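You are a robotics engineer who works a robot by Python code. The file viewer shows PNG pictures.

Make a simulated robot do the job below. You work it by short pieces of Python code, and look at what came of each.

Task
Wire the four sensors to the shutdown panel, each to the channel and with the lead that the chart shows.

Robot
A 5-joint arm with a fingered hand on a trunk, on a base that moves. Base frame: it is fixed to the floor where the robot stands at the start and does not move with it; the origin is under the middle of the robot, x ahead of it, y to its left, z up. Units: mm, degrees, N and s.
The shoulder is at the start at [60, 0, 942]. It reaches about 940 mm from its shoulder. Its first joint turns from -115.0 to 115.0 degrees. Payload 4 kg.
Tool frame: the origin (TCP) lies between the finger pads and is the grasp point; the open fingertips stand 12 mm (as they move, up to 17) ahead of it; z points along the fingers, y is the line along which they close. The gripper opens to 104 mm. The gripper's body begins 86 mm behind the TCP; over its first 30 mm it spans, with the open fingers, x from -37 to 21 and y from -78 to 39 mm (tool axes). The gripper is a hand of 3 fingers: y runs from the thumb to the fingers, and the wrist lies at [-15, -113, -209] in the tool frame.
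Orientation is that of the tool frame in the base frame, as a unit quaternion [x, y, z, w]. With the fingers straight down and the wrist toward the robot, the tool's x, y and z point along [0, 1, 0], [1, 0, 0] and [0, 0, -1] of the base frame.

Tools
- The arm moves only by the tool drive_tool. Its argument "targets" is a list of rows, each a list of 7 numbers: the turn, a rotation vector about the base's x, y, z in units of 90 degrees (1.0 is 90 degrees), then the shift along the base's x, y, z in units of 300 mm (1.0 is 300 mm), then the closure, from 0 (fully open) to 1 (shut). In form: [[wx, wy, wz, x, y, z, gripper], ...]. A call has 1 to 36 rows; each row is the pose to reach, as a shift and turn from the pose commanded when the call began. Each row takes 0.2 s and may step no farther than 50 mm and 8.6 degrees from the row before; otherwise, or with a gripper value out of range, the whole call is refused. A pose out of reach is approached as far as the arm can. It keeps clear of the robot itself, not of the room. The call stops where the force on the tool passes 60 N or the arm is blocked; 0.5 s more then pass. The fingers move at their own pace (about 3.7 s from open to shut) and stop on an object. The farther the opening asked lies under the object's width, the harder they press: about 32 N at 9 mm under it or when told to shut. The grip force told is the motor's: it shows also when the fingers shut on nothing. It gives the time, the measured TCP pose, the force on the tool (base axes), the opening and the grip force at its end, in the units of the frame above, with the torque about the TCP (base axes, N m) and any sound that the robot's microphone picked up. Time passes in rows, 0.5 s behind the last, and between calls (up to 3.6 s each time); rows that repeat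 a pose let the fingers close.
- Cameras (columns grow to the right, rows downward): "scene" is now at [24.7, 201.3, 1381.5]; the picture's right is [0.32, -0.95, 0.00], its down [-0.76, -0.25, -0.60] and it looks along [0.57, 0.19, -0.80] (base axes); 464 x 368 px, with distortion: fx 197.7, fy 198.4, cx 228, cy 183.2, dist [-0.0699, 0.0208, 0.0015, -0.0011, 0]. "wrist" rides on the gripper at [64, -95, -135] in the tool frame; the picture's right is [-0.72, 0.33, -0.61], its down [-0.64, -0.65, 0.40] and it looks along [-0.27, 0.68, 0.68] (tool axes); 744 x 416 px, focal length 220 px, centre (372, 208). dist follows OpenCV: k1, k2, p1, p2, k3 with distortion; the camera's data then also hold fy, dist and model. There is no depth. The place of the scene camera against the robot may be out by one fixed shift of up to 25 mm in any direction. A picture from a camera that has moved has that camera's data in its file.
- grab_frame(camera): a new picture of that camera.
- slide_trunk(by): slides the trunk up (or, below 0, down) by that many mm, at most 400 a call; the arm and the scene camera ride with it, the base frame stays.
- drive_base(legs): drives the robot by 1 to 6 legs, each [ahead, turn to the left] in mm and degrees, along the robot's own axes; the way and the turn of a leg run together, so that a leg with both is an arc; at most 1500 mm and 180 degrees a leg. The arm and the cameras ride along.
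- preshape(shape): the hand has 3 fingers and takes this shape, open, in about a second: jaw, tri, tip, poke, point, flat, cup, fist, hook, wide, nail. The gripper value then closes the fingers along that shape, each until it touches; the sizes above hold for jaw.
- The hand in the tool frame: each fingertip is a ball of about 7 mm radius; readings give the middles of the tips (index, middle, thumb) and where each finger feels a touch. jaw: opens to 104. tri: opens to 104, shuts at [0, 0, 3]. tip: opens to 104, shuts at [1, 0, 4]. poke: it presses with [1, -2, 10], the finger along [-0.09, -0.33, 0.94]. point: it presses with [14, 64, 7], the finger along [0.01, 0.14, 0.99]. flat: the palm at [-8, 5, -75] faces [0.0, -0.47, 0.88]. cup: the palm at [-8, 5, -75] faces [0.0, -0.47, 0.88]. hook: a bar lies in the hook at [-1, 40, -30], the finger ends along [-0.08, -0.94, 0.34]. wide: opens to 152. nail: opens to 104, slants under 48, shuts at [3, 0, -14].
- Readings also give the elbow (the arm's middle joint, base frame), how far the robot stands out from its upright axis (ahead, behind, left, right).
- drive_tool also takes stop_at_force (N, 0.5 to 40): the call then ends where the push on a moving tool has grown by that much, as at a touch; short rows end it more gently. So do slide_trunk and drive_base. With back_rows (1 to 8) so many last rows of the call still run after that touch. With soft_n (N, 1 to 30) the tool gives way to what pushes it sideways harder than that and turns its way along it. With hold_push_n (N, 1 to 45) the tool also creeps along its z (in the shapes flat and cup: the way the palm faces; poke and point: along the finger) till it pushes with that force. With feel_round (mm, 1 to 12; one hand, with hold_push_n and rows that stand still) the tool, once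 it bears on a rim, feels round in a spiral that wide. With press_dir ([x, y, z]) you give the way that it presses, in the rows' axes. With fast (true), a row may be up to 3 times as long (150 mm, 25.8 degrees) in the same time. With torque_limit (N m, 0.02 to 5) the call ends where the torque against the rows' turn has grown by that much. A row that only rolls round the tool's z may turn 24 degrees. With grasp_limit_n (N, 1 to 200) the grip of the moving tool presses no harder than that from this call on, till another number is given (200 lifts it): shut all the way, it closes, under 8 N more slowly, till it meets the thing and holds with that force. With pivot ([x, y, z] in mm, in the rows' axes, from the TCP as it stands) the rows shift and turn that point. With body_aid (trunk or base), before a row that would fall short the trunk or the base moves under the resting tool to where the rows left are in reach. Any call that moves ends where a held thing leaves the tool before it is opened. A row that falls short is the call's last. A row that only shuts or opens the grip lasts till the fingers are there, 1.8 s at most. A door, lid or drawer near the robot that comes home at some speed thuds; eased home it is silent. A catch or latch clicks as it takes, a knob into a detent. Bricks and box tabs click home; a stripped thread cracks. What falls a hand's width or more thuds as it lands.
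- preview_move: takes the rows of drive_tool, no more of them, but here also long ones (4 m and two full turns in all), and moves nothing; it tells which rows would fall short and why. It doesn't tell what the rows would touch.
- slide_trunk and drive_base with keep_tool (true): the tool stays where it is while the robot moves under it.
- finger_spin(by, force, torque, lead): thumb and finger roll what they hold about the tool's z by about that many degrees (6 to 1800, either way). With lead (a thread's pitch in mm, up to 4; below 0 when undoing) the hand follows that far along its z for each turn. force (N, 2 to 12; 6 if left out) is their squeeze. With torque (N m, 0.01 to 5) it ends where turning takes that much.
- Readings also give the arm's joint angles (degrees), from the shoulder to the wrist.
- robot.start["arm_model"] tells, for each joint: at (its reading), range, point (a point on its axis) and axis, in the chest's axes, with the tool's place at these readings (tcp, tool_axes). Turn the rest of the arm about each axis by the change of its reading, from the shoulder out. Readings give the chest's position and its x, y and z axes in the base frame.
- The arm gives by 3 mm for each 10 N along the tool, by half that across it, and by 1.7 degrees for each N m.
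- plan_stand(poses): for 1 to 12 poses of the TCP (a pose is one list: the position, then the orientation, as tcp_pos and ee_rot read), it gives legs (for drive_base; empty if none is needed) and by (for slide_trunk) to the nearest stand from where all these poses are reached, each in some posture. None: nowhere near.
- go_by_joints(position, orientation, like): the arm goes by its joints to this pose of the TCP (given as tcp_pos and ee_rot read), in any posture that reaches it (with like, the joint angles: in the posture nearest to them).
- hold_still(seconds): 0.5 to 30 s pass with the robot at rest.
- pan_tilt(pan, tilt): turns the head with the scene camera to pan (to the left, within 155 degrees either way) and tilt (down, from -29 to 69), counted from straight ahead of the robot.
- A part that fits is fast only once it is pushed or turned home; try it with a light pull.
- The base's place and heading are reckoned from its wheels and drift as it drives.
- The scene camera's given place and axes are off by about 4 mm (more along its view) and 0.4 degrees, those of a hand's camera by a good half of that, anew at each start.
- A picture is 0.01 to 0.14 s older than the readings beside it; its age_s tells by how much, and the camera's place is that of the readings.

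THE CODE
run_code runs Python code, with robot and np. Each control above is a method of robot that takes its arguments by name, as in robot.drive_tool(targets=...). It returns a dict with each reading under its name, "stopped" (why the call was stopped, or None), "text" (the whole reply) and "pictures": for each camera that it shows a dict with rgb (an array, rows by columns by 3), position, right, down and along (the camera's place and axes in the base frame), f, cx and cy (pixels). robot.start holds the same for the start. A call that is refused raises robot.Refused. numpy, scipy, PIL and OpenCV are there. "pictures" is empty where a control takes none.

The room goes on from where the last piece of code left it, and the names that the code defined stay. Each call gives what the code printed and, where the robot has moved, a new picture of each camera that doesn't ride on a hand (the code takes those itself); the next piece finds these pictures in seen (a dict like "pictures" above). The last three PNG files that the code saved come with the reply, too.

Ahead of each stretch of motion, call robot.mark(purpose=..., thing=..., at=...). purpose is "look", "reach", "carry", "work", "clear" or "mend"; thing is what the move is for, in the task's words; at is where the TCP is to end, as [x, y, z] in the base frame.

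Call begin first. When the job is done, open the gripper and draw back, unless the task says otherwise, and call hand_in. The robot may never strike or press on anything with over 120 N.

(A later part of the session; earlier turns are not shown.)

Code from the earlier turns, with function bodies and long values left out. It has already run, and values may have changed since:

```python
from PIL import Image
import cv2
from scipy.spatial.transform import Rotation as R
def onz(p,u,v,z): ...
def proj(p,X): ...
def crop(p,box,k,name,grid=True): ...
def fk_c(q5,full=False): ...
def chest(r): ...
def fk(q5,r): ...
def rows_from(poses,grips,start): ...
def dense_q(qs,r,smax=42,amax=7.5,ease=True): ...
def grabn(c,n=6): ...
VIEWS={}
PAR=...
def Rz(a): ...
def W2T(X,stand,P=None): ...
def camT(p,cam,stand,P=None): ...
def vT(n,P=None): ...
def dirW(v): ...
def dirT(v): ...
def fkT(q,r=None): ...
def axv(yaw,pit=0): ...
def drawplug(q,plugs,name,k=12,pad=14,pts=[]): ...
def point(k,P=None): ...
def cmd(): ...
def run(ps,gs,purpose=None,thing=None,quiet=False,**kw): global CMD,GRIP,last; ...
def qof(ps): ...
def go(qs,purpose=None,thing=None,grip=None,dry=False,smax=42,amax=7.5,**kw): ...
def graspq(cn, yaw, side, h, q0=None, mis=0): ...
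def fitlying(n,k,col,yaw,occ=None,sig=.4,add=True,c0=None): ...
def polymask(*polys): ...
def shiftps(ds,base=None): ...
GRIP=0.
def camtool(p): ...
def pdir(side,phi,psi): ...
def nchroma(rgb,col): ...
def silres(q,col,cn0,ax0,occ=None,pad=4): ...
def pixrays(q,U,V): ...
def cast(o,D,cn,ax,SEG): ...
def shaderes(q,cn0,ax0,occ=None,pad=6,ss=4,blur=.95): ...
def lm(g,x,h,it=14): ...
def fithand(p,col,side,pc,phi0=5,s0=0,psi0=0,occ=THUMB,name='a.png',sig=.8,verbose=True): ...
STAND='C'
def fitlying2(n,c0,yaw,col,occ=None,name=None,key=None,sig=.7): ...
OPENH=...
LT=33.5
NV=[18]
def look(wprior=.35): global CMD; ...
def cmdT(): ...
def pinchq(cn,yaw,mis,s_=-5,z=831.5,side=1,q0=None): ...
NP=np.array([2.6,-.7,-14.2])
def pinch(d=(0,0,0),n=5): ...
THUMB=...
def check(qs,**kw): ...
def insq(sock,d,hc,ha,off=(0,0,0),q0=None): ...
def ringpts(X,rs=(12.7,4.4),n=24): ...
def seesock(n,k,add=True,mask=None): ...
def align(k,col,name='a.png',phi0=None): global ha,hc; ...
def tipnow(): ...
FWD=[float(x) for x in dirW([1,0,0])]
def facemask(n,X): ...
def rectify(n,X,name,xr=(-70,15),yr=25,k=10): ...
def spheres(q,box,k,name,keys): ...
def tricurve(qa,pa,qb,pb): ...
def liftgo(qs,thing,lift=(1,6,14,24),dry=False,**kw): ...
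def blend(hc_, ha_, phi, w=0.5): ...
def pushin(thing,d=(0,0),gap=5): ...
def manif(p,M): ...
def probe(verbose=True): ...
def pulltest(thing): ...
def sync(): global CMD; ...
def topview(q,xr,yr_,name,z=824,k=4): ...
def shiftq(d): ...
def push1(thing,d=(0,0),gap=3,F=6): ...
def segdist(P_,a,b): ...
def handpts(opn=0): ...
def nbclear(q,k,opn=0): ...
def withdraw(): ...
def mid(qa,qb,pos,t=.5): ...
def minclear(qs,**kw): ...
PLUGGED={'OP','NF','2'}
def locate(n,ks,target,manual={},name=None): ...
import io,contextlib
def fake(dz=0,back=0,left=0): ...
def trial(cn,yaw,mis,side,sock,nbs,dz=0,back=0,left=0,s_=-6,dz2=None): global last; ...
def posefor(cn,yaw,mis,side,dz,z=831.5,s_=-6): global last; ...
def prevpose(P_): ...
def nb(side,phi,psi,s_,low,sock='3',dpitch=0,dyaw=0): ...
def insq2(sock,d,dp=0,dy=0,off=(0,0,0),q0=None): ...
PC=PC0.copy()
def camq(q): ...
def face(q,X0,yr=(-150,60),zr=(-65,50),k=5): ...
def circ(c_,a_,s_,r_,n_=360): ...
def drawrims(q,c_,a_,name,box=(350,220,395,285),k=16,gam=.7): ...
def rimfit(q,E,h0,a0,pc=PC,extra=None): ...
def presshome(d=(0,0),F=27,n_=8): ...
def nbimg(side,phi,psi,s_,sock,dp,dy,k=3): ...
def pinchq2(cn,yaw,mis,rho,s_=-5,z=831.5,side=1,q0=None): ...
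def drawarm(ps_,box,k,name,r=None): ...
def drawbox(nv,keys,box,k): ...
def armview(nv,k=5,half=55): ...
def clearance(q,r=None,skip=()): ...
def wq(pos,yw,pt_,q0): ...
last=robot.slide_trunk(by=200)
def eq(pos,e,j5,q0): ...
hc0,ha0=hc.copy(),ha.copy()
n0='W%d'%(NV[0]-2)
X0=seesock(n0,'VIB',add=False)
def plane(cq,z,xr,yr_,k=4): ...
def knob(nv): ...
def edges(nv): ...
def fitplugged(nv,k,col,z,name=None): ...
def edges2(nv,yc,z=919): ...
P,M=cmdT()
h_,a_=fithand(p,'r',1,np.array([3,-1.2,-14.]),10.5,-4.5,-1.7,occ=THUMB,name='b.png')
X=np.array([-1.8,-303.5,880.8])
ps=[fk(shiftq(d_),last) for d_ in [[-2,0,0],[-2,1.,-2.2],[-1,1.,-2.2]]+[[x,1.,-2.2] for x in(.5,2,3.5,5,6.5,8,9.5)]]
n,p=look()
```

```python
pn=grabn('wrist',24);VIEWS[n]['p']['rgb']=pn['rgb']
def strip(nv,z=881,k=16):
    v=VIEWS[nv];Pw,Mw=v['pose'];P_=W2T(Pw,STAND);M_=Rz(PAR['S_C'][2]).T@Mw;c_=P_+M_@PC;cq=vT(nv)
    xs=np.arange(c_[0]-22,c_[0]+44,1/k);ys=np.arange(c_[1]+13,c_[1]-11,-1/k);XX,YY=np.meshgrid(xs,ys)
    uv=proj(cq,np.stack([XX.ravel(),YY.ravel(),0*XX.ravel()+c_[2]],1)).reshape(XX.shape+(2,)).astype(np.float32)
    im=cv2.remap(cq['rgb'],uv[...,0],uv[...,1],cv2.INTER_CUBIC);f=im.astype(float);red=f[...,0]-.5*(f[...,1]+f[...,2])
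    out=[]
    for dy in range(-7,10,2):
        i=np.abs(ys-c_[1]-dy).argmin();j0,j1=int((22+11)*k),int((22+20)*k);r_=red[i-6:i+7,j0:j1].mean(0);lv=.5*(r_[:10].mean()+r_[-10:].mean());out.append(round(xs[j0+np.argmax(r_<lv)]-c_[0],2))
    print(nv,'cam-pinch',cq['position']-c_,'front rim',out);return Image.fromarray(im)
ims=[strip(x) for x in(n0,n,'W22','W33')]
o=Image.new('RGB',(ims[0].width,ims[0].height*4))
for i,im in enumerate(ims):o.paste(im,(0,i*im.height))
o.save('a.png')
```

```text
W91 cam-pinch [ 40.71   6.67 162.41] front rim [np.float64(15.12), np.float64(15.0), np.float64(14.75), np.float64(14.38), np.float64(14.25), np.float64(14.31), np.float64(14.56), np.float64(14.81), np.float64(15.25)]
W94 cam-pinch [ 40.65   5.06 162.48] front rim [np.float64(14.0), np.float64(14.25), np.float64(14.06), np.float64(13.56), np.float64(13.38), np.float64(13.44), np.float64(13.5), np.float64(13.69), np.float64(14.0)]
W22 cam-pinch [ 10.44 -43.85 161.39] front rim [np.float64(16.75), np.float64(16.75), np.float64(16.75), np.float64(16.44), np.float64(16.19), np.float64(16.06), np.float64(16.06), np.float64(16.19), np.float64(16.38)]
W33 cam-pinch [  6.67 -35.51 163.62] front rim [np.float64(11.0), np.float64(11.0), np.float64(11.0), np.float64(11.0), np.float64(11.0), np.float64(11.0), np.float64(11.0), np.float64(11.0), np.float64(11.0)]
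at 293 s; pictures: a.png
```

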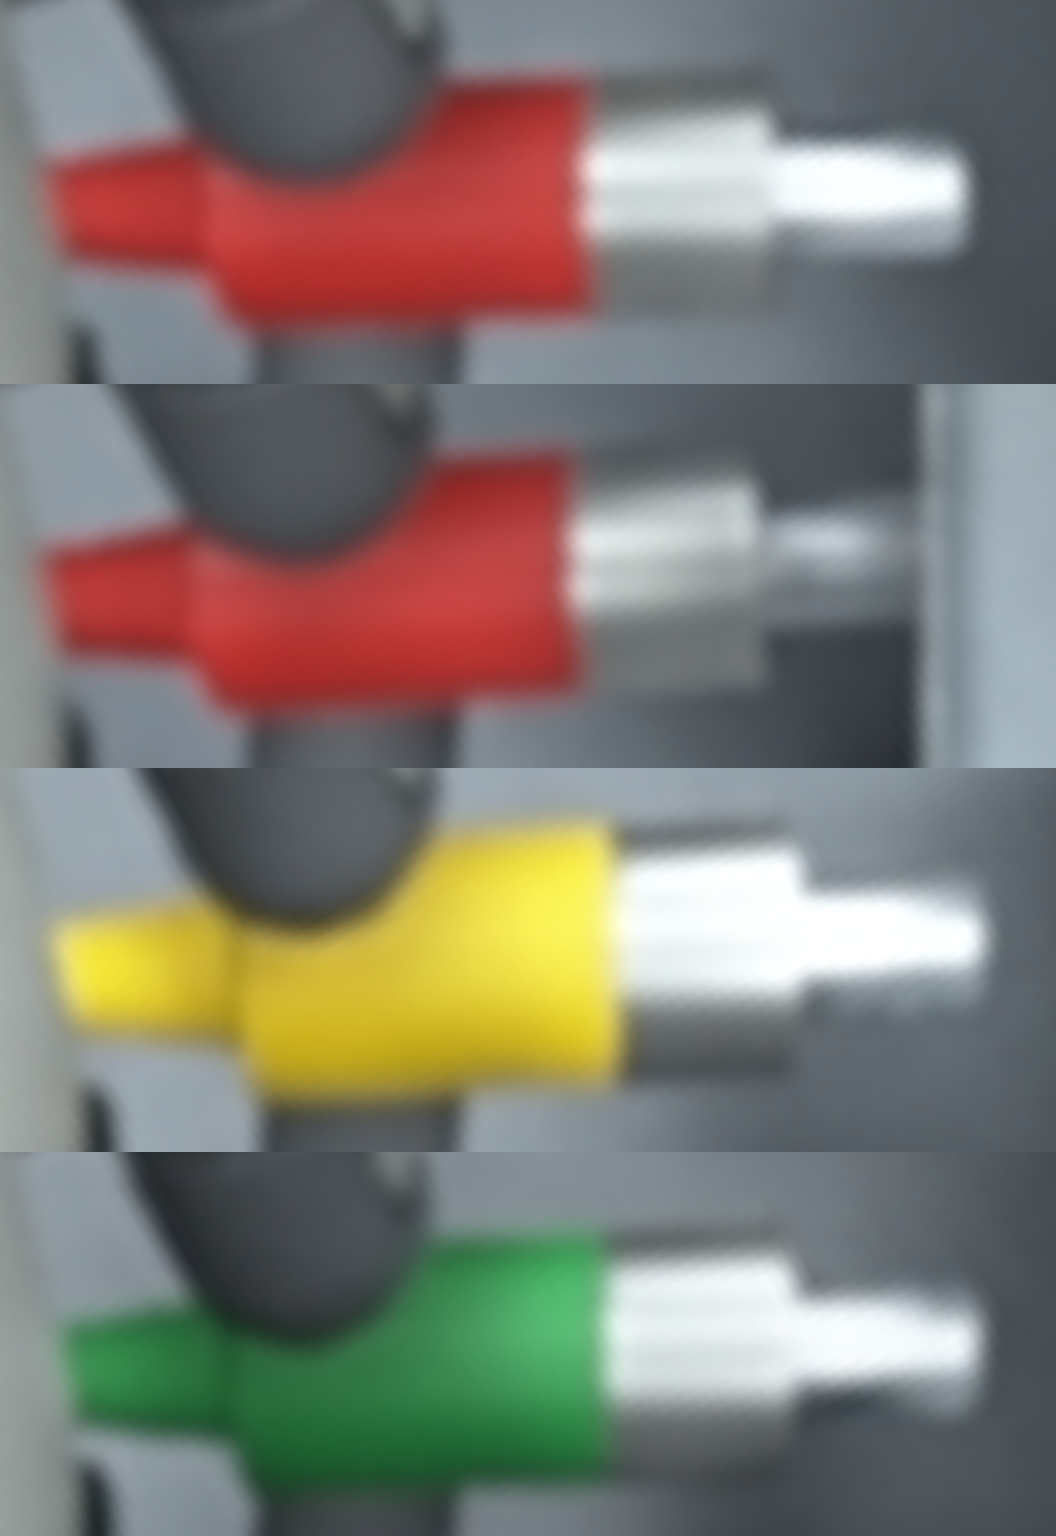

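```python
sync()
run(shiftps([[0,0,0]]*3),1.0,'work','red lead into the vibration sensor',hold_push_n=6,press_dir=FWD,feel_round=4)
print(last['text'][:600]);print(tipnow()-X)
n,p=look();topview(vT(n),(-60,80),(-370,-230),'b.png',z=920,k=6);strip(n).save('a.png');P,M=cmdT();print('pinch',P+M@PC)
```

```text
edges [-2.90625, 2.84375] centre -0.03125 cmd-measured (T) [array([ 0.1 , -0.24, -1.47]), array([ 0.52, -0.01, -2.46]), array([ 0.16, -1.18, -1.74])]
3 rows; err [6.53 0.34 2.79] [-0.81 -1.38 -0.39]
tcpT [ -33.29 -297.33  869.1 ] F_T [-2.45 -0.03  0.4 ] {'stopped': 'stopped in row 3: it sank and bears again, or is held from two sides; the commanded pose is now the measured one', 'time': 300.9, 'mean force': [0.72, 3.51, 0.19], 'wrist_torque': [-0.06, 0.04, 0.0], 'grip_width': 8.7, 'grip_force': 32.0, 'fingertips': [[4.4, 9.5, -14.3], [-8.8, -2.2, -59.8], [3.0, -11.8, -16.3]], 'touch': [[2.4, 6.9, -13.5], None, [3.0, -7.6, -14.7]], 'joint angles': [28.7, 67.9, 0.0, 80.2, 0.0, 21.9, 67.1], 'out of reach, approached as far as the arm can': "row 3 (row 3: the arm can't take that pose from this posture; short by 0.0 mm and 0.0 degrees)", 'the tool went since the first touch': [-1.4, -6.6, 2.2], 'stopped in row 3': 'it sank and bears again, or is held from two sides; the commanded pose is now the measured one'}
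time: 300.9
tcp_pos: [501.3, 231.3, 869.1]
ee_rot: [-0.567, 0.77, -0.276, 0.099]
ft_force: [0.5, 2.4, 0.4]
mean force: [0.72, 3.51, 0.19]
wrist_torque: [-0.06, 0.04, 0.0]
grip_width: 8.7
grip_force: 32.0
shape: nail
fingertips: [[4.4, 9.5, -14.3], [-8.8, -2.2, -59.8], [3.0, -11.8, -16.3]]
touch: [[2.4, 6.9, -13.5], -, [3.0, -7.6, -14.7]]
joint angles: [28.7, 67.9, 0.0, 80.2, 0.0, 21.9, 67.1]
elbow: [651.8, 446.1, 1382.7]
out of reach, approached as far as the arm can: row 3 (row 3: the arm can't take that pose from this posture; short by 0.0 mm and 0.0 degrees)
joints allow a turn about the to
[ 6.73 -0.99  1.04]
W95 cam-pinch [ 36.88   6.86 163.31] front rim [np.float64(13.75), np.float64(13.56), np.float64(13.25), np.float64(13.0), np.float64(12.94), np.float64(13.0), np.float64(13.38), np.float64(13.75), np.float64(14.25)]
pinch [ -32.97 -303.95  881.33]
at 301 s; pictures: scene, b.png, a.png
```

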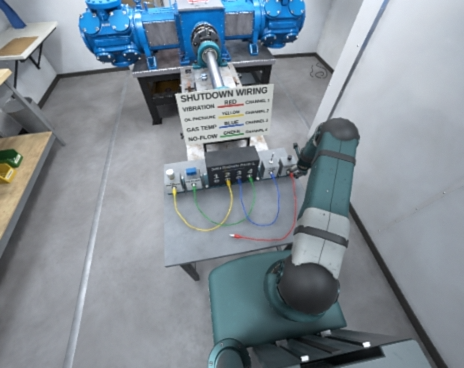

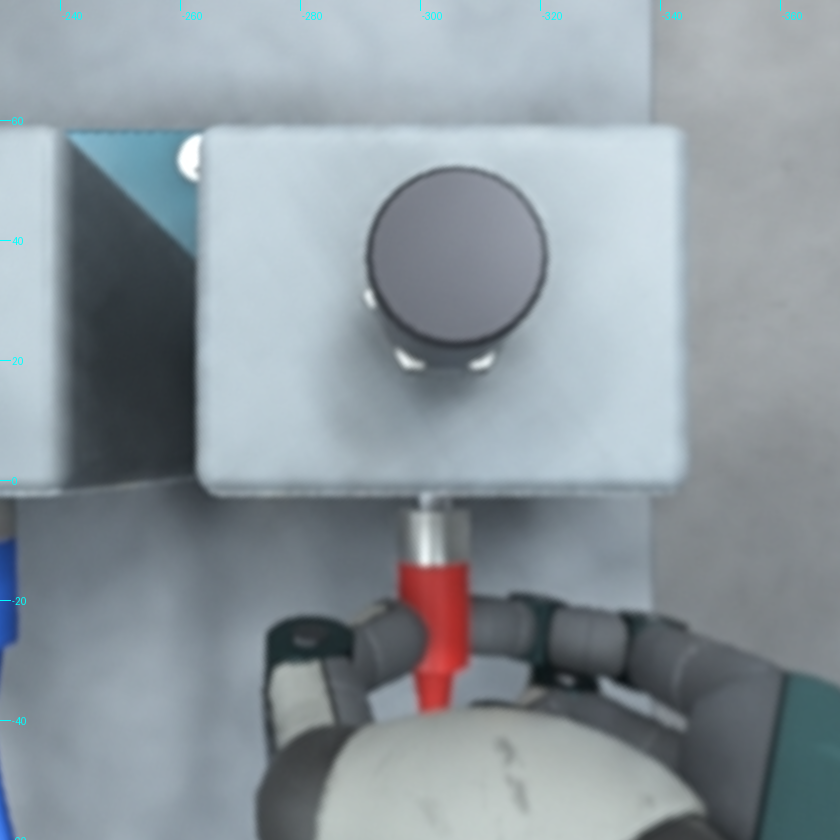

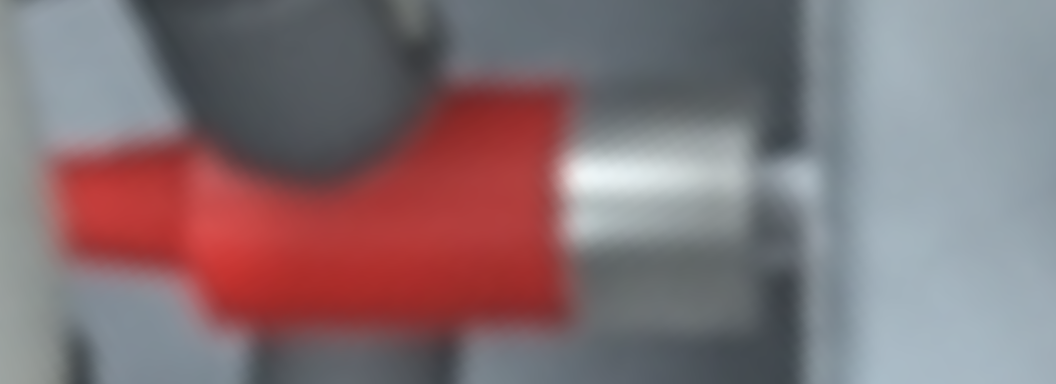

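```python
def presshome(d=(0,0),F=27,n_=8,thing=None):
    th,_,b=probe(False);p_,M_=cmd();M2=R.from_rotvec(b*np.radians(th)).as_matrix()@M_;print('turn',th)
    run([(p_+dirW([0,d[0],d[1]])+(M_-M2)@PC,M2)]*n_,1.0,'work' if thing else None,thing,hold_push_n=F,press_dir=FWD)
    print('tip',tipnow()-X);return 'snap' in str(last.get('heard'))
sync()
ok=presshome((0,0),26,thing='red lead into the vibration sensor');print(ok)
n,p=look();strip(n).save('a.png')
if ok: print(pulltest('red lead in the vibration sensor'))
```

```text
edges [-2.84375, 2.84375] centre 0.0 cmd-measured (T) [array([ 0.56, -0.15, -0.42]), array([ 0.84,  0.06, -0.52]), array([ 0.8 ,  0.19, -0.04])]
turn 0.0
8 rows; err [ 8.11  1.21 -0.27] [ 0.34  0.16 -0.39]
tcpT [ -24.45 -296.08  868.5 ] F_T [-22.76  -0.84   0.8 ] {'stopped': None, 'time': 302.7, 'mean force': [2.95, 15.31, 1.49], 'wrist_torque': [-0.18, 0.08, -0.3], 'grip_width': 8.5, 'grip_force': 32.0, 'fingertips': [[4.5, 10.5, -14.1], [-8.8, -2.2, -59.8], [0.1, -11.3, -16.8]], 'touch': [[2.6, 7.2, -13.8], None, [0.2, -7.4, -15.6]], 'joint angles': [28.1, 69.3, 0.0, 77.1, 0.0, 24.0, 68.2], 'heard': 'snap'}
tip [15.55 -0.09  0.3 ]
True
W96 cam-pinch [ 37.13   5.64 163.3 ] front rim [np.float64(16.25), np.float64(16.38), np.float64(16.75), np.float64(17.25), np.float64(17.56), np.float64(17.12), np.float64(16.81), np.float64(16.62), np.float64(17.44)]
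8 rows; err [-3.8  -1.6  -0.11] [-0.38 -0.12  0.48]
tcpT [ -28.1  -297.61  868.7 ] F_T [ 5.51  1.02 -0.1 ] {'stopped': None, 'time': 304.4, 'mean force': [0.43, -1.48, 0.19], 'wrist_torque': [0.08, -0.01, 0.06], 'grip_width': 7.5, 'grip_force': 31.8, 'fingertips': [[4.7, 10.0, -13.2], [-8.8, -2.2, -59.8], [1.7, -12.2, -16.4]], 'touch': [[4.5, 7.1, -13.6], None, [3.2, -8.2, -15.1]], 'joint angles': [28.5, 68.4, 0.0, 78.9, 0.0, 22.7, 67.0]}
tip [11.91 -1.24  0.65]
True
at 304 s; pictures: scene, a.png, b.png
```

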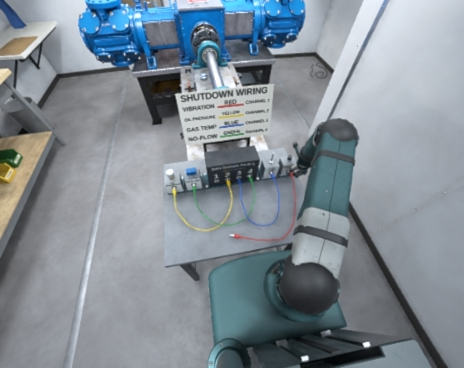

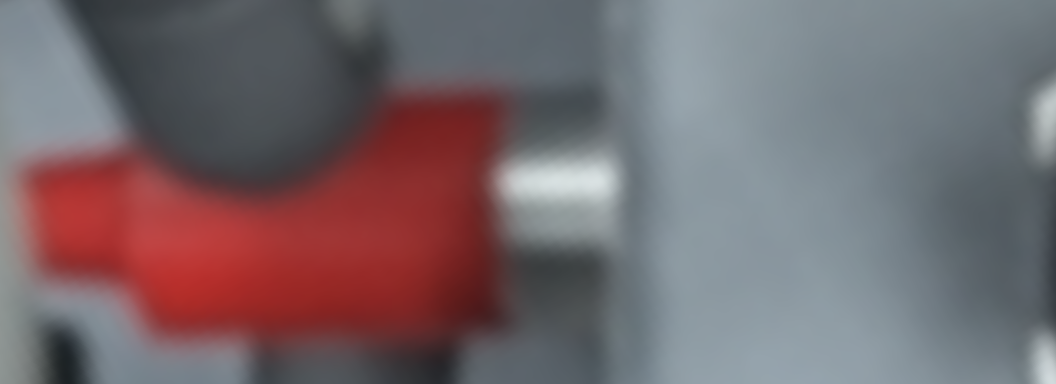

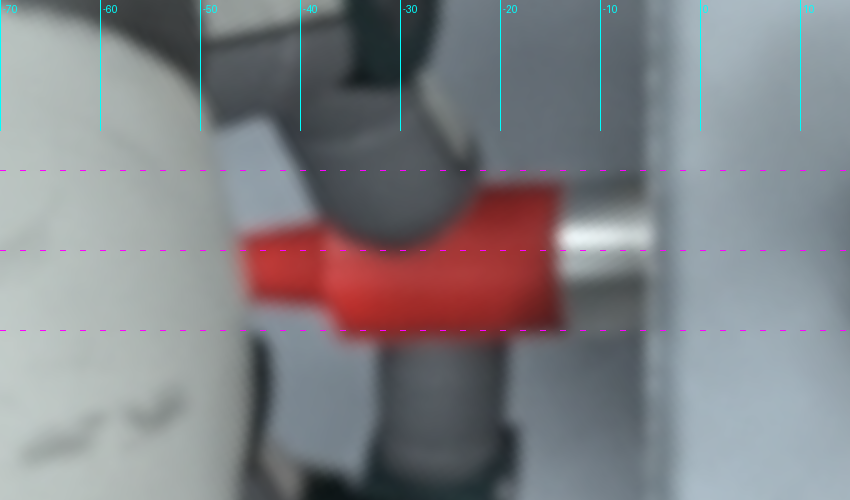

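```python
PLUGGED.add('VIB')
run(shiftps([[.7,0,0]]),0.76,'clear','red lead in the vibration sensor')
ps_=grabn('scene',12);topview(camT(ps_,'scene',STAND),(-370,-200),(-120,160),'c.png',z=827,k=5)
cf=np.array([-295,39,827.9]);yf=72
qu=withdraw()
for mis in(-8,-13,-17):
    for z in(831,880):
        q=pinchq2(cf,yf,mis,0,s_=-5.5,z=z,q0=[-12,95,122,-85,50]);a_=fkT(q)[1].T@axv(yf+mis);c_,C=chest(last);jp=fk_c(q,True)[2]
        print(mis,z,np.round(q),'phi',round(np.degrees(np.arctan2(a_[2],a_[0]))),[np.round(W2T(c_+C@jp[i],STAND)) for i in(2,3)])
    qq=dense_q([qof(cmd()),qu,mid(qu,q,[-170,-130,975]),q,pinchq2(cf,yf,mis,0,s_=-5.5,z=830,q0=q)],last,45)
    print(robot.preview_move(targets=rows_from([fk(x,last) for x in qq],[GRIP]*len(qq),cmd()))['text'][:260],len(qq))
```

```text
1 rows; err [ 0.1   0.81 -0.21] [ 0.22  0.08 -0.12]
tcpT [ -27.65 -296.9   868.8 ] F_T [ 0.4  0.5 -0.2] {'stopped': None, 'time': 306.1, 'wrist_torque': [0.02, 0.03, 0.04], 'grip_width': 25.8, 'grip_force': 0.1, 'fingertips': [[2.2, 20.4, -13.7], [-9.4, -3.6, -47.8], [2.6, -19.7, -15.0]], 'joint angles': [28.5, 68.4, 0.0, 79.1, 0.0, 22.7, 67.2]}
edges [-2.84375, 2.90625] centre 0.03125 cmd-measured (T) [array([-1.73, -0.2 ,  0.94]), array([-0.98, -0.3 ,  1.12]), array([-1.96, -0.2 ,  0.62])]
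-8 831 [ -9.  87. 139. -92.  43.] phi 29 [array([-219.,   11., 1266.]), array([-446.,  -15.,  993.])]
-8 880 [ -9.  79. 147. -92.  43.] phi 29 [array([-219.,   11., 1316.]), array([-446.,  -15., 1042.])]
every row is in reach
fingertips at the last pose, as now bent (base frame): [[868.0, 401.0, 829.0], [863.0, 436.0, 854.0], [893.0, 433.0, 830.0]] 16
-13 831 [ -9.  91. 137. -98.  50.] phi 35 [array([-221.,   10., 1244.]), array([-459.,  -17.,  980.])]
-13 880 [ -9.  83. 145. -98.  50.] phi 35 [array([-218.,   10., 1290.]), array([-459.,  -17., 1029.])]
every row is in reach
fingertips at the last pose, as now bent (base frame): [[867.0, 402.0, 829.0], [863.0, 439.0, 850.0], [894.0, 432.0, 830.0]] 17
-17 831 [  -9.   95.  135. -104.   56.] phi 42 [array([-225.,    9., 1221.]), array([-471.,  -19.,  965.])]
-17 880 [  -9.   88.  144. -105.   56.] phi 42 [array([-219.,   10., 1264.]), array([-471.,  -19., 1014.])]
every row is in reach
fingertips at the last pose, as now bent (base frame): [[866.0, 403.0, 829.0], [863.0, 442.0, 847.0], [895.0, 431.0, 830.0]] 17
at 306 s; pictures: scene, c.png
```

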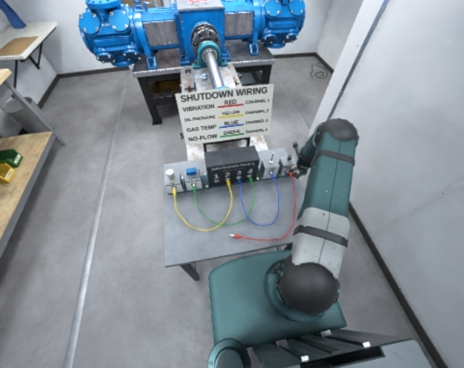

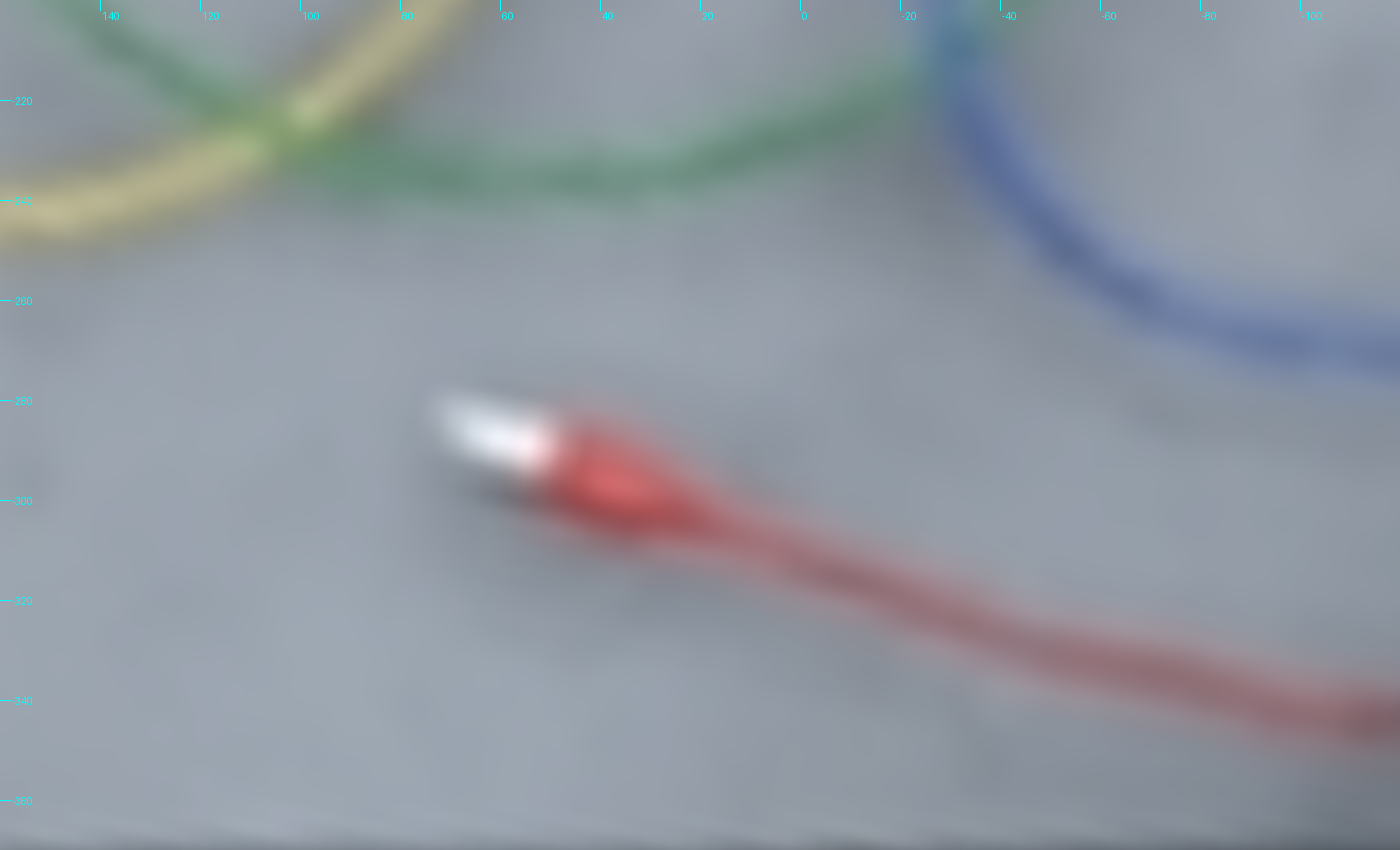

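```python
QF=[-9,90,137,-98,50];yf=70.5
qh=pinchq2(cf,yf,-13,0,s_=-5.5,z=852,q0=QF);qh0=pinchq2(cf+[22,-14,0],yf,-13,-5,s_=-5.5,z=893,q0=QF)
qa=mid(qu,qh,[-85,-275,945],.15);qm=mid(qu,qh,[-190,-110,948],.55)
check([qu,qa,qm,qh0,qh],smax=36)
ps=[fk(x,last) for x in dense_q([qof(cmd()),qu,qa,qm,qh0,qh],last,36)]
pv=robot.preview_move(targets=rows_from(ps,[GRIP]*len(ps),cmd()));print(pv['text'][:100])
if 'would fall short' not in pv and minclear([qu,qa,qm,qh0,qh],smax=36)>15:
    run(ps,GRIP,'reach','red lead, free plug')
    n,p=look();c,yaw=fitlying2(n,cf,yf,'r',OPENH,'a.png');crop(p,(0,0,744,416),2,'b.png');print(c,yaw)
```

```text
IK residual 4.1 [ -5.47  71.65 147.   -80.55  47.14]
[30. 66. 80. 24. 67.] [ -33. -314.  895.] [(25.0, 'sVIB', 'tip_'), (45.0, 'sGT', 'tip_')]
[31. 61. 85. 23. 64.] [ -45. -317.  926.] [(38.1, 'sVIB', 'idip'), (62.3, 'knob', 'tip_')]
[30. 55. 95. 17. 60.] [ -66. -294.  943.] [(56.8, 'sVIB', 'ipip'), (74.8, 'sGT', 'ttip')]
[ 29.  52. 104.  10.  57.] [ -90. -268.  943.] [(76.9, 'sVIB', 'ipip'), (87.9, 'sGT', 'itip')]
[ 27.  50. 111.   4.  55.] [-113. -242.  938.] [(95.8, 'sVIB', 'ipip'), (102.1, 'sGT', 'idip')]
[ 26.  48. 118.  -2.  53.] [-135. -215.  935.] [(100.3, 'table', 'idip'), (114.9, 'sVIB', 'ipip')]
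[ 24.  47. 124.  -8.  52.] [-157. -187.  933.] [(99.1, 'table', 'idip'), (134.0, 'sGT', 'ipip')]
[ 22.  46. 130. -15.  50.] [-178. -159.  934.] [(100.7, 'table', 'idip'), (152.0, 'sGT', 'ipip')]
[ 18.  45. 137. -25.  49.] [-193. -128.  940.] [(108.1, 'table', 'itip'), (164.4, 'sGT', 'ipip')]
[ 15.  45. 140. -34.  48.] [-188. -106.  949.] [(118.8, 'table', 'itip'), (156.3, 'panel', 'ipip')]
[ 10.  47. 143. -44.  48.] [-189.  -74.  947.] [(117.3, 'table', 'itip'), (154.1, 'panel', 'ipip')]
[  6.  52. 145. -53.  48.] [-202.  -44.  935.] [(105.2, 'table', 'itip'), (165.1, 'panel', 'ipip')]
[  2.  57. 146. -60.  47.] [-221.  -19.  920.] [(90.6, 'table', 'itip'), (181.9, 'panel', 'ipip')]
[ -2.  63. 147. -69.  47.] [-244.    3.  904.] [(75.5, 'table', 'itip'), (203.2, 'panel', 'ipip')]
[ -5.  71. 147. -80.  47.] [-271.   21.  890.] [(61.3, 'table', 'itip'), (229.2, 'panel', 'ipip')]
[ -8.  84. 142. -95.  50.] [-288.   32.  863.] [(35.0, 'table', 'itip'), (248.4, 'panel', 'ipip')]
[  -9.   89.  140. -100.   52.] [-296.   34.  852.] [(24.3, 'table', 'ttip'), (257.6, 'panel', 'ipip')]
every row is in reach
fingertips at the last pose, as now bent (base frame): [[866.0, 402.0, 851.0],
rows 17 min clearance (24.3, 'table', 'ttip') q range [  -8.56   44.68   80.17 -100.24   47.14] [ 30.55  89.47 147.    23.78  66.68]
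17 rows; err [ 0.68  0.27 -2.76] [-0.09  0.    0.14]
tcpT [-292.02   39.28  836.4 ] F_T [-0.51 -0.93 -0.1 ] {'stopped': None, 'time': 309.9, 'wrist_torque': [0.01, -0.01, -0.02], 'grip_width': 25.9, 'grip_force': 0.1, 'fingertips': [[2.2, 20.4, -13.7], [-9.4, -3.6, -47.8], [2.6, -19.7, -15.0]], 'joint angles': [-8.7, 89.7, 0.0, 139.4, 0.0, -99.8, 52.0]}
W98 r sil [-288.51   40.88   68.35] shade [-288.71   40.73   67.48] 418
[-288.71   40.73  827.87] 67.4774555419963
at 310 s; pictures: scene, a.png, b.png
```

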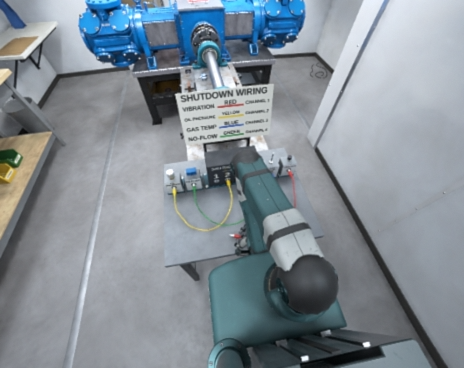

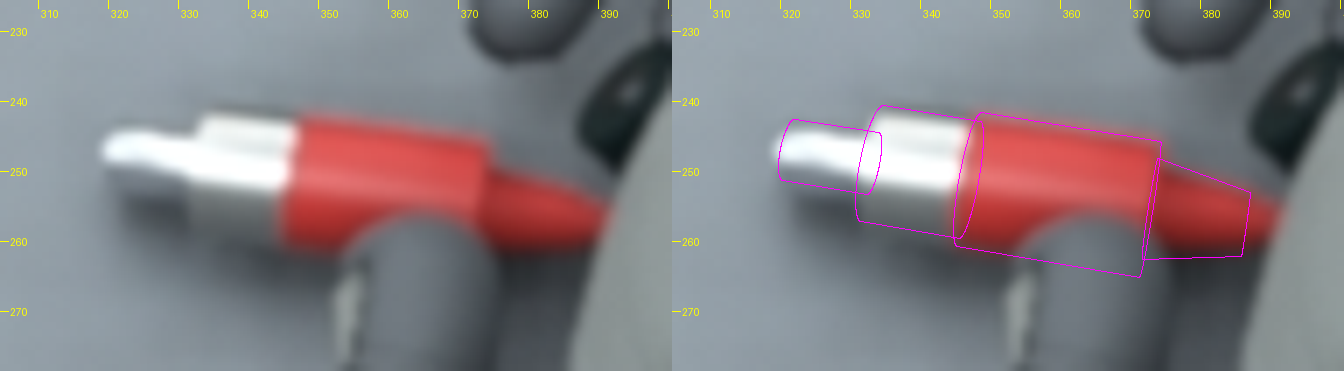

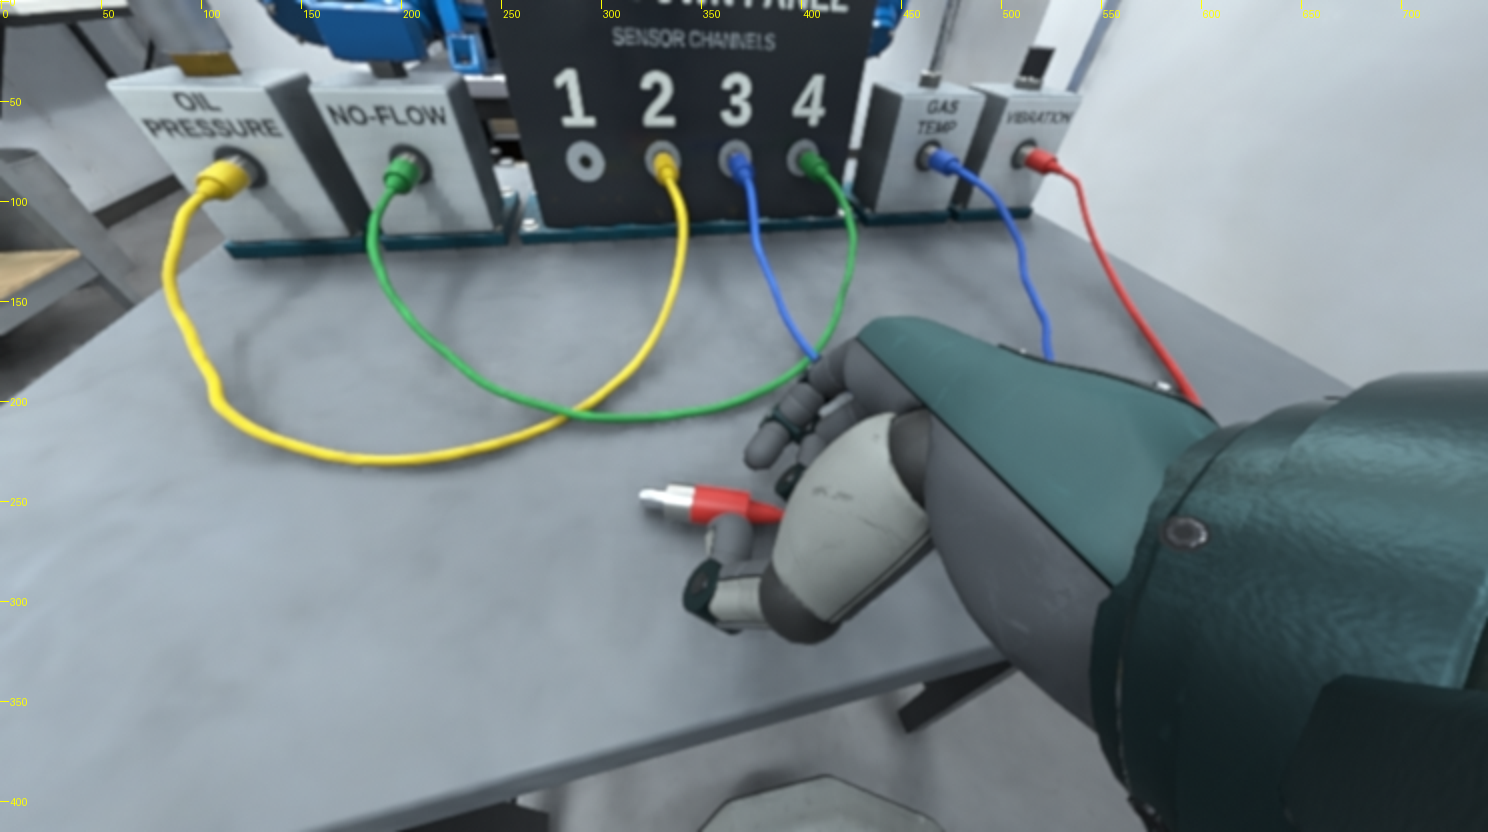

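```python
X1=seesock(n,'1');c=np.array([-289,40.7,827.9]);yaw=68
qs=[pinchq2(c,yaw,-11,0,s_=-5.5,z=z,q0=QF) for z in(843,832.5)]
a_=fkT(qs[-1])[1].T@axv(yaw-11);print(qs[-1],np.degrees(np.arctan2(a_[2],a_[0])))
run([fk(x,last) for x in qs],GRIP,'reach','red lead, free plug')
n,p=look();c2,yaw2=fitlying2(n,c,yaw,'r',OPENH,'c.png');P,M=cmdT();e=c2-5.5*axv(yaw)-(P+M@NP);print('nail point',P+M@NP,e)
if not last['stopped'] and np.linalg.norm(e[:2])<4:
    pinch((e[0],e[1],-1),n=3)
    n,p=look();hc,ha=fithand(p,'r',1,PC,37,-5.5,-3,occ=THUMB,sig=1.5);crop(p,(270,150,520,350),5,'b.png');P,M=cmdT();print(P+M@hc,M@ha,P+M@NP)
```

```text
socket 1 seen at [  0.27  88.22 880.9 ] model [  0.    86.84 880.48] rms 3.4
[ -8.76  92.29 135.91 -99.66  53.1 ] 38.71978968539533
2 rows; err [-1.3   1.14  1.81] [ 0.03 -0.02  0.08]
tcpT [-288.04   42.11  821.6 ] F_T [-0.72  0.46  0.3 ] {'stopped': None, 'time': 310.8, 'wrist_torque': [0.04, -0.02, 0.0], 'grip_width': 25.9, 'grip_force': 0.1, 'fingertips': [[2.2, 20.4, -13.7], [-9.4, -3.6, -47.8], [2.6, -19.7, -15.0]], 'joint angles': [-8.9, 92.2, 0.0, 136.0, 0.0, -99.7, 53.0]}
W99 r sil [-288.53   41.11   69.47] shade [-289.24   41.27   68.74] 510
nail point [-292.04   35.92  833.59] [ 0.74  0.26 -5.72]
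5 rows; err [-0.77 -0.71 -3.49] [-0.1   0.03  0.02]
tcpT [-287.76   40.84  816.4 ] F_T [ 0.54 -0.6   3.3 ] {'stopped': None, 'time': 313.5, 'mean force': [-0.22, -0.18, 1.61], 'wrist_torque': [-0.02, 0.01, 0.02], 'grip_width': 10.5, 'grip_force': 5.0, 'fingertips': [[4.2, 10.8, -13.6], [-8.6, -2.6, -56.5], [3.0, -13.6, -15.9]], 'touch': [[2.6, 6.5, -14.3], None, [5.1, -8.7, -12.6]], 'joint angles': [-8.8, 92.7, 0.0, 135.1, 0.0, -99.3, 53.0]}
in hand: centre [ 5.91 -1.89 -7.76] phi,psi [38.2  -9.99] sd [0.1  0.2  0.27 0.47 0.38] pinch at s -6.0 tip [32.23 -7.79 12.94] cost 608
[-289.83   41.3   826.22] [0.39 0.92 0.01] [-292.43   35.11  829.19]
at 314 s; pictures: scene, c.png, a.png, b.png
```

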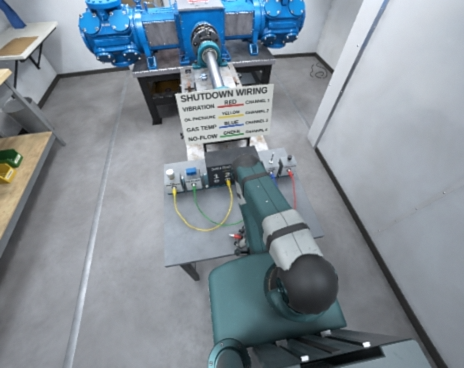

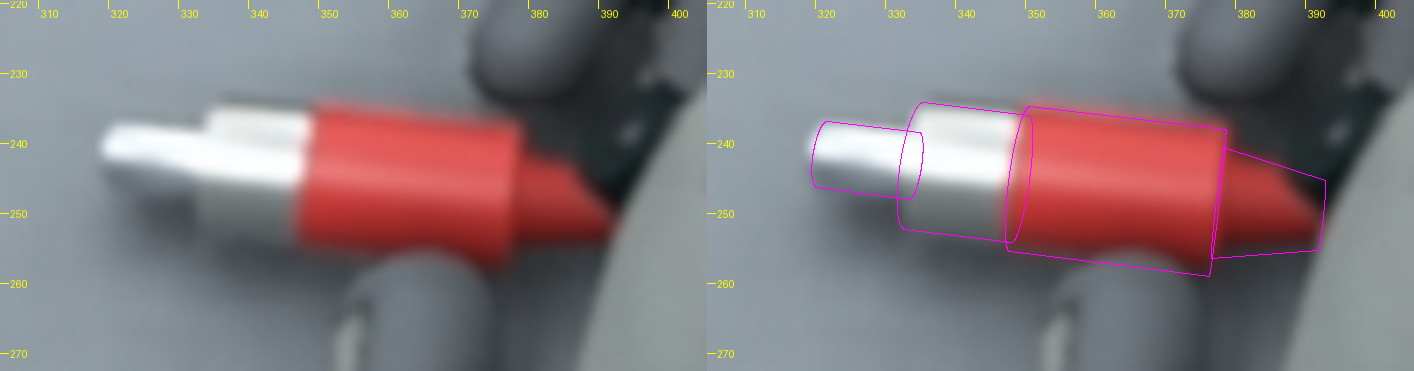

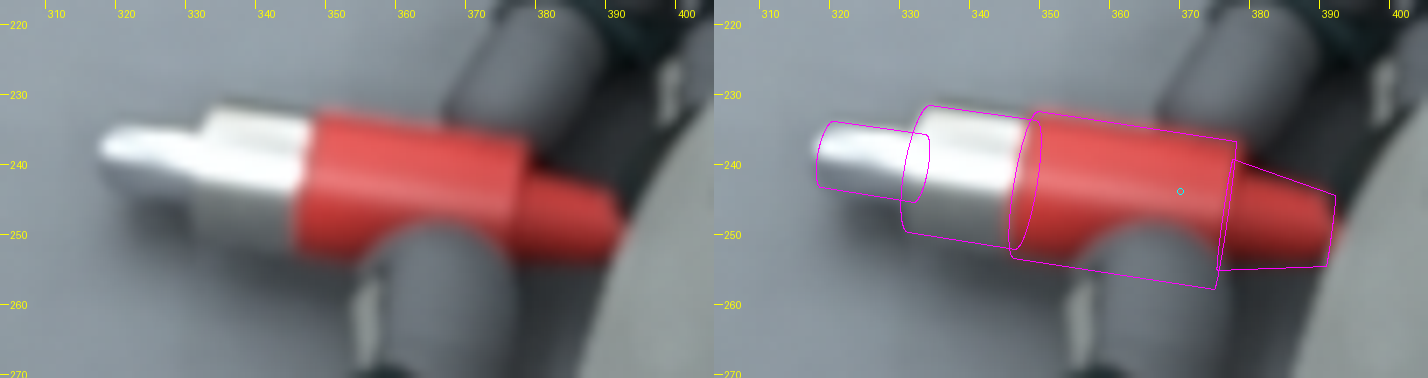

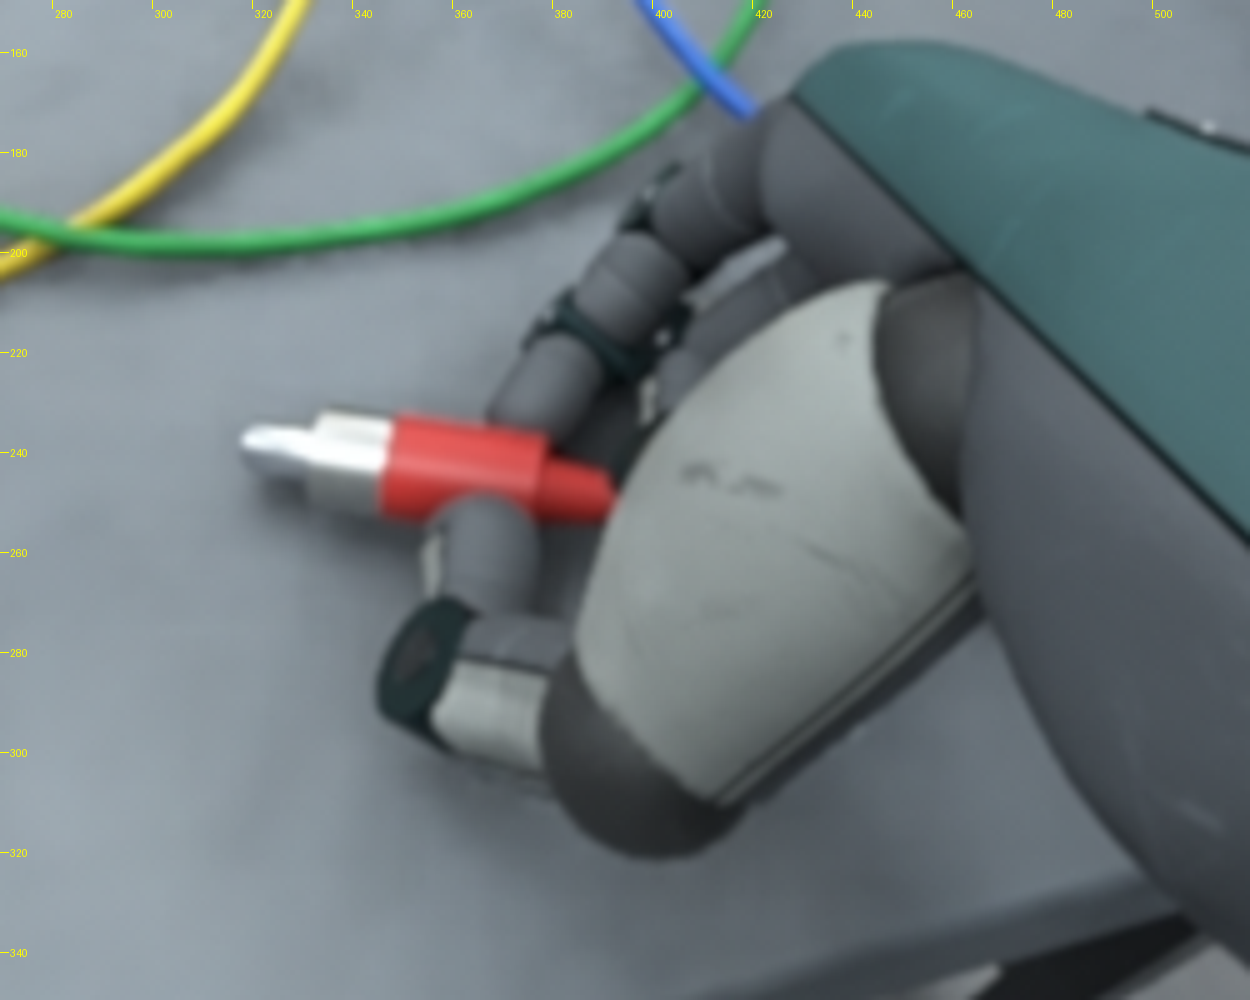

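```python
ha=pdir(1,36.5,-6);hc=np.array([3.6,-1.2,-13])+5.7*ha
sync()
off=np.array([0,1.,2.]);qe=insq2('1',26,0,-3,off=off);q0_=qof(cmd())
qa=mid(q0_,qe,[-205,92,945],.4);qb=mid(q0_,qe,[-130,104,958],.72);qc=insq2('1',45,0,-3,off=(0,9,33))
check([qa,qb,qc,qe],smax=32);print([nbclear(insq2('1',d_,0,-3),'2') for d_ in(26,10,0,-11)])
if liftgo([qa,qb,qc,qe],'red lead to channel 1',dry=True,smax=32)==False: pass
```

```text
edges [-2.96875, 3.09375] centre 0.0625 cmd-measured (T) [array([ 0.46, -0.45, -0.03]), array([ 0.15,  0.28, -1.05]), array([ 0.56,  0.65, -0.81])]
IK residual 16.6 [-15.46  55.19 144.76 -59.83  88.68]
[ -9.  90. 137. -97.  55.] [-282.   40.  840.] [(11.9, 'table', 'itip'), (243.9, 'panel', 'ipip')]
[-10.  83. 139. -93.  60.] [-264.   48.  862.] [(34.0, 'table', 'itip'), (226.6, 'panel', 'ipip')]
[-12.  77. 142. -87.  65.] [-246.   57.  885.] [(56.1, 'table', 'itip'), (209.9, 'panel', 'ipip')]
[-13.  70. 143. -81.  71.] [-229.   67.  908.] [(77.9, 'table', 'itip'), (194.0, 'panel', 'ipip')]
[-14.  63. 144. -73.  78.] [-213.   77.  929.] [(96.1, 'table', 'mpip'), (179.9, 'panel', 'ipip')]
[-15.  57. 145. -64.  85.] [-204.   83.  942.] [(105.8, 'table', 'mpip'), (173.7, 'panel', 'ipip')]
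[-16.  54. 145. -56.  91.] [-201.   86.  945.] [(107.1, 'table', 'mpip'), (174.5, 'panel', 'ipip')]
[-16.  51. 142. -46.  97.] [-189.   90.  946.] [(106.3, 'table', 'mpip'), (165.7, 'panel', 'ipip')]
[-17.  48. 138. -36. 104.] [-165.   97.  949.] [(108.0, 'table', 'idip'), (147.0, 'panel', 'ipip')]
[-17.  46. 133. -28. 110.] [-137.  103.  956.] [(113.2, 'table', 'idip'), (123.9, 'panel', 'ipip')]
[-17.  47. 130. -25. 118.] [-116.  105.  958.] [(106.3, 'panel', 'idip'), (114.1, 'table', 'idip')]
[-17.  48. 128. -24. 125.] [-105.  104.  952.] [(97.6, 'panel', 'itip'), (106.0, 'table', 'ipip')]
[-17.  50. 126. -22. 132.] [-98. 101. 940.] [(91.4, 'panel', 'ttip'), (91.7, 'table', 'ipip')]
[-16.  54. 122. -21. 138.] [-88.  98. 917.] [(68.2, 'table', 'ipip'), (79.9, 'panel', 'ttip')]
[-15.  59. 117. -21. 137.] [-72.  93. 892.] [(43.6, 'table', 'ipip'), (63.4, 'panel', 'ttip')]
[-15.  61. 115. -21. 136.] [-66.  90. 882.] [(33.6, 'table', 'ipip'), (57.9, 'panel', 'ttip')]
[['43.2 idip0.5', '34.7 ipip0.25', '9.1 ipip1.0'], ['29.3 ipip0.25', '20.1 ipip0.5', '-3.1 iprox0.25'], ['20.2 ipip0.5', '11.0 ipip0.75', '-4.6 iprox0.5'], ['10.2 ipip0.75', '1.3 ipip1.0', '-4.5 iprox0.5']]
min clearance (57.9, 'panel', 'ttip') table (33.6, 'table', 'ipip')
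19 every row is in reach
fingertips at the last pose, as now bent (base frame): [[879.0, 182.0, 874.0], [878.0, 218.0, 904.0], [893.0, 177.0, 894.0]]
at 314 s; pictures: scene
```

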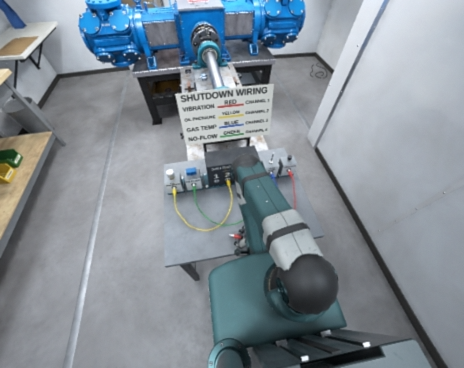

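```python
E_=lambda q:90-q[1:4].sum()
def between(t,pos):qm=q0_*(1-t)+qe*t;return eq(np.array(pos,float),E_(qm),qm[4],qm)
qa=between(.38,[-205,92,942]);qb=between(.72,[-135,106,952]);qc=between(.95,[-88,99,918]);print(qa,qb,qc)
if liftgo([qa,qb,qc,qe],'red lead to channel 1',smax=32):
    hc0,ha0=hc.copy(),ha.copy();ft=np.array(last['fingertips']);PC=np.array([(ft[0,0]+ft[2,0])/2,-1.2,-13.])
    X=align('1','r');n='W%d'%(NV[0]-1);crop(VIEWS[n]['p'],(0,0,744,416),2,'b.png')
    ps_=grabn('scene',5);crop(ps_,(150,130,340,290),6,'c.png')
```

```text
[-16.43  56.65 144.47 -62.57  84.58] [-17.34  49.16 133.99 -35.68 112.88] [-16.26  54.4  121.96 -22.86 132.02]
min clearance (57.9, 'panel', 'ttip') table (33.6, 'table', 'ipip')
19 rows; err [ 2.13 -0.18  0.82] [ 0.05 -0.09  0.08]
tcpT [-57.87  98.43 874.3 ] F_T [-0.22  0.05 -0.1 ] {'stopped': None, 'time': 317.9, 'wrist_torque': [0.02, 0.0, 0.01], 'grip_width': 9.6, 'grip_force': 8.4, 'fingertips': [[3.0, 11.3, -14.5], [-8.5, -2.2, -59.3], [3.0, -13.6, -15.9]], 'touch': [[2.3, 6.1, -13.1], None, [4.2, -8.1, -13.5]], 'joint angles': [-14.9, 61.0, 0.0, 114.1, 0.0, -20.4, 136.2]}
in hand: centre [ 7.07 -2.52 -9.94] phi,psi [36.23 -5.03] sd [0.1  0.18 0.28 0.5  0.35] pinch at s -5.2 tip [34.39 -5.5  10.07] cost 787
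socket 1 seen at [ -0.72  89.86 880.65] model [  0.    86.84 880.48] rms 5.4
tip [-25.63  88.38 883.14] tip-socket [-24.91  -1.48   2.5 ] axis deg [57.17 -3.77 -0.55]
at 318 s; pictures: scene, a.png, b.png, c.png
```

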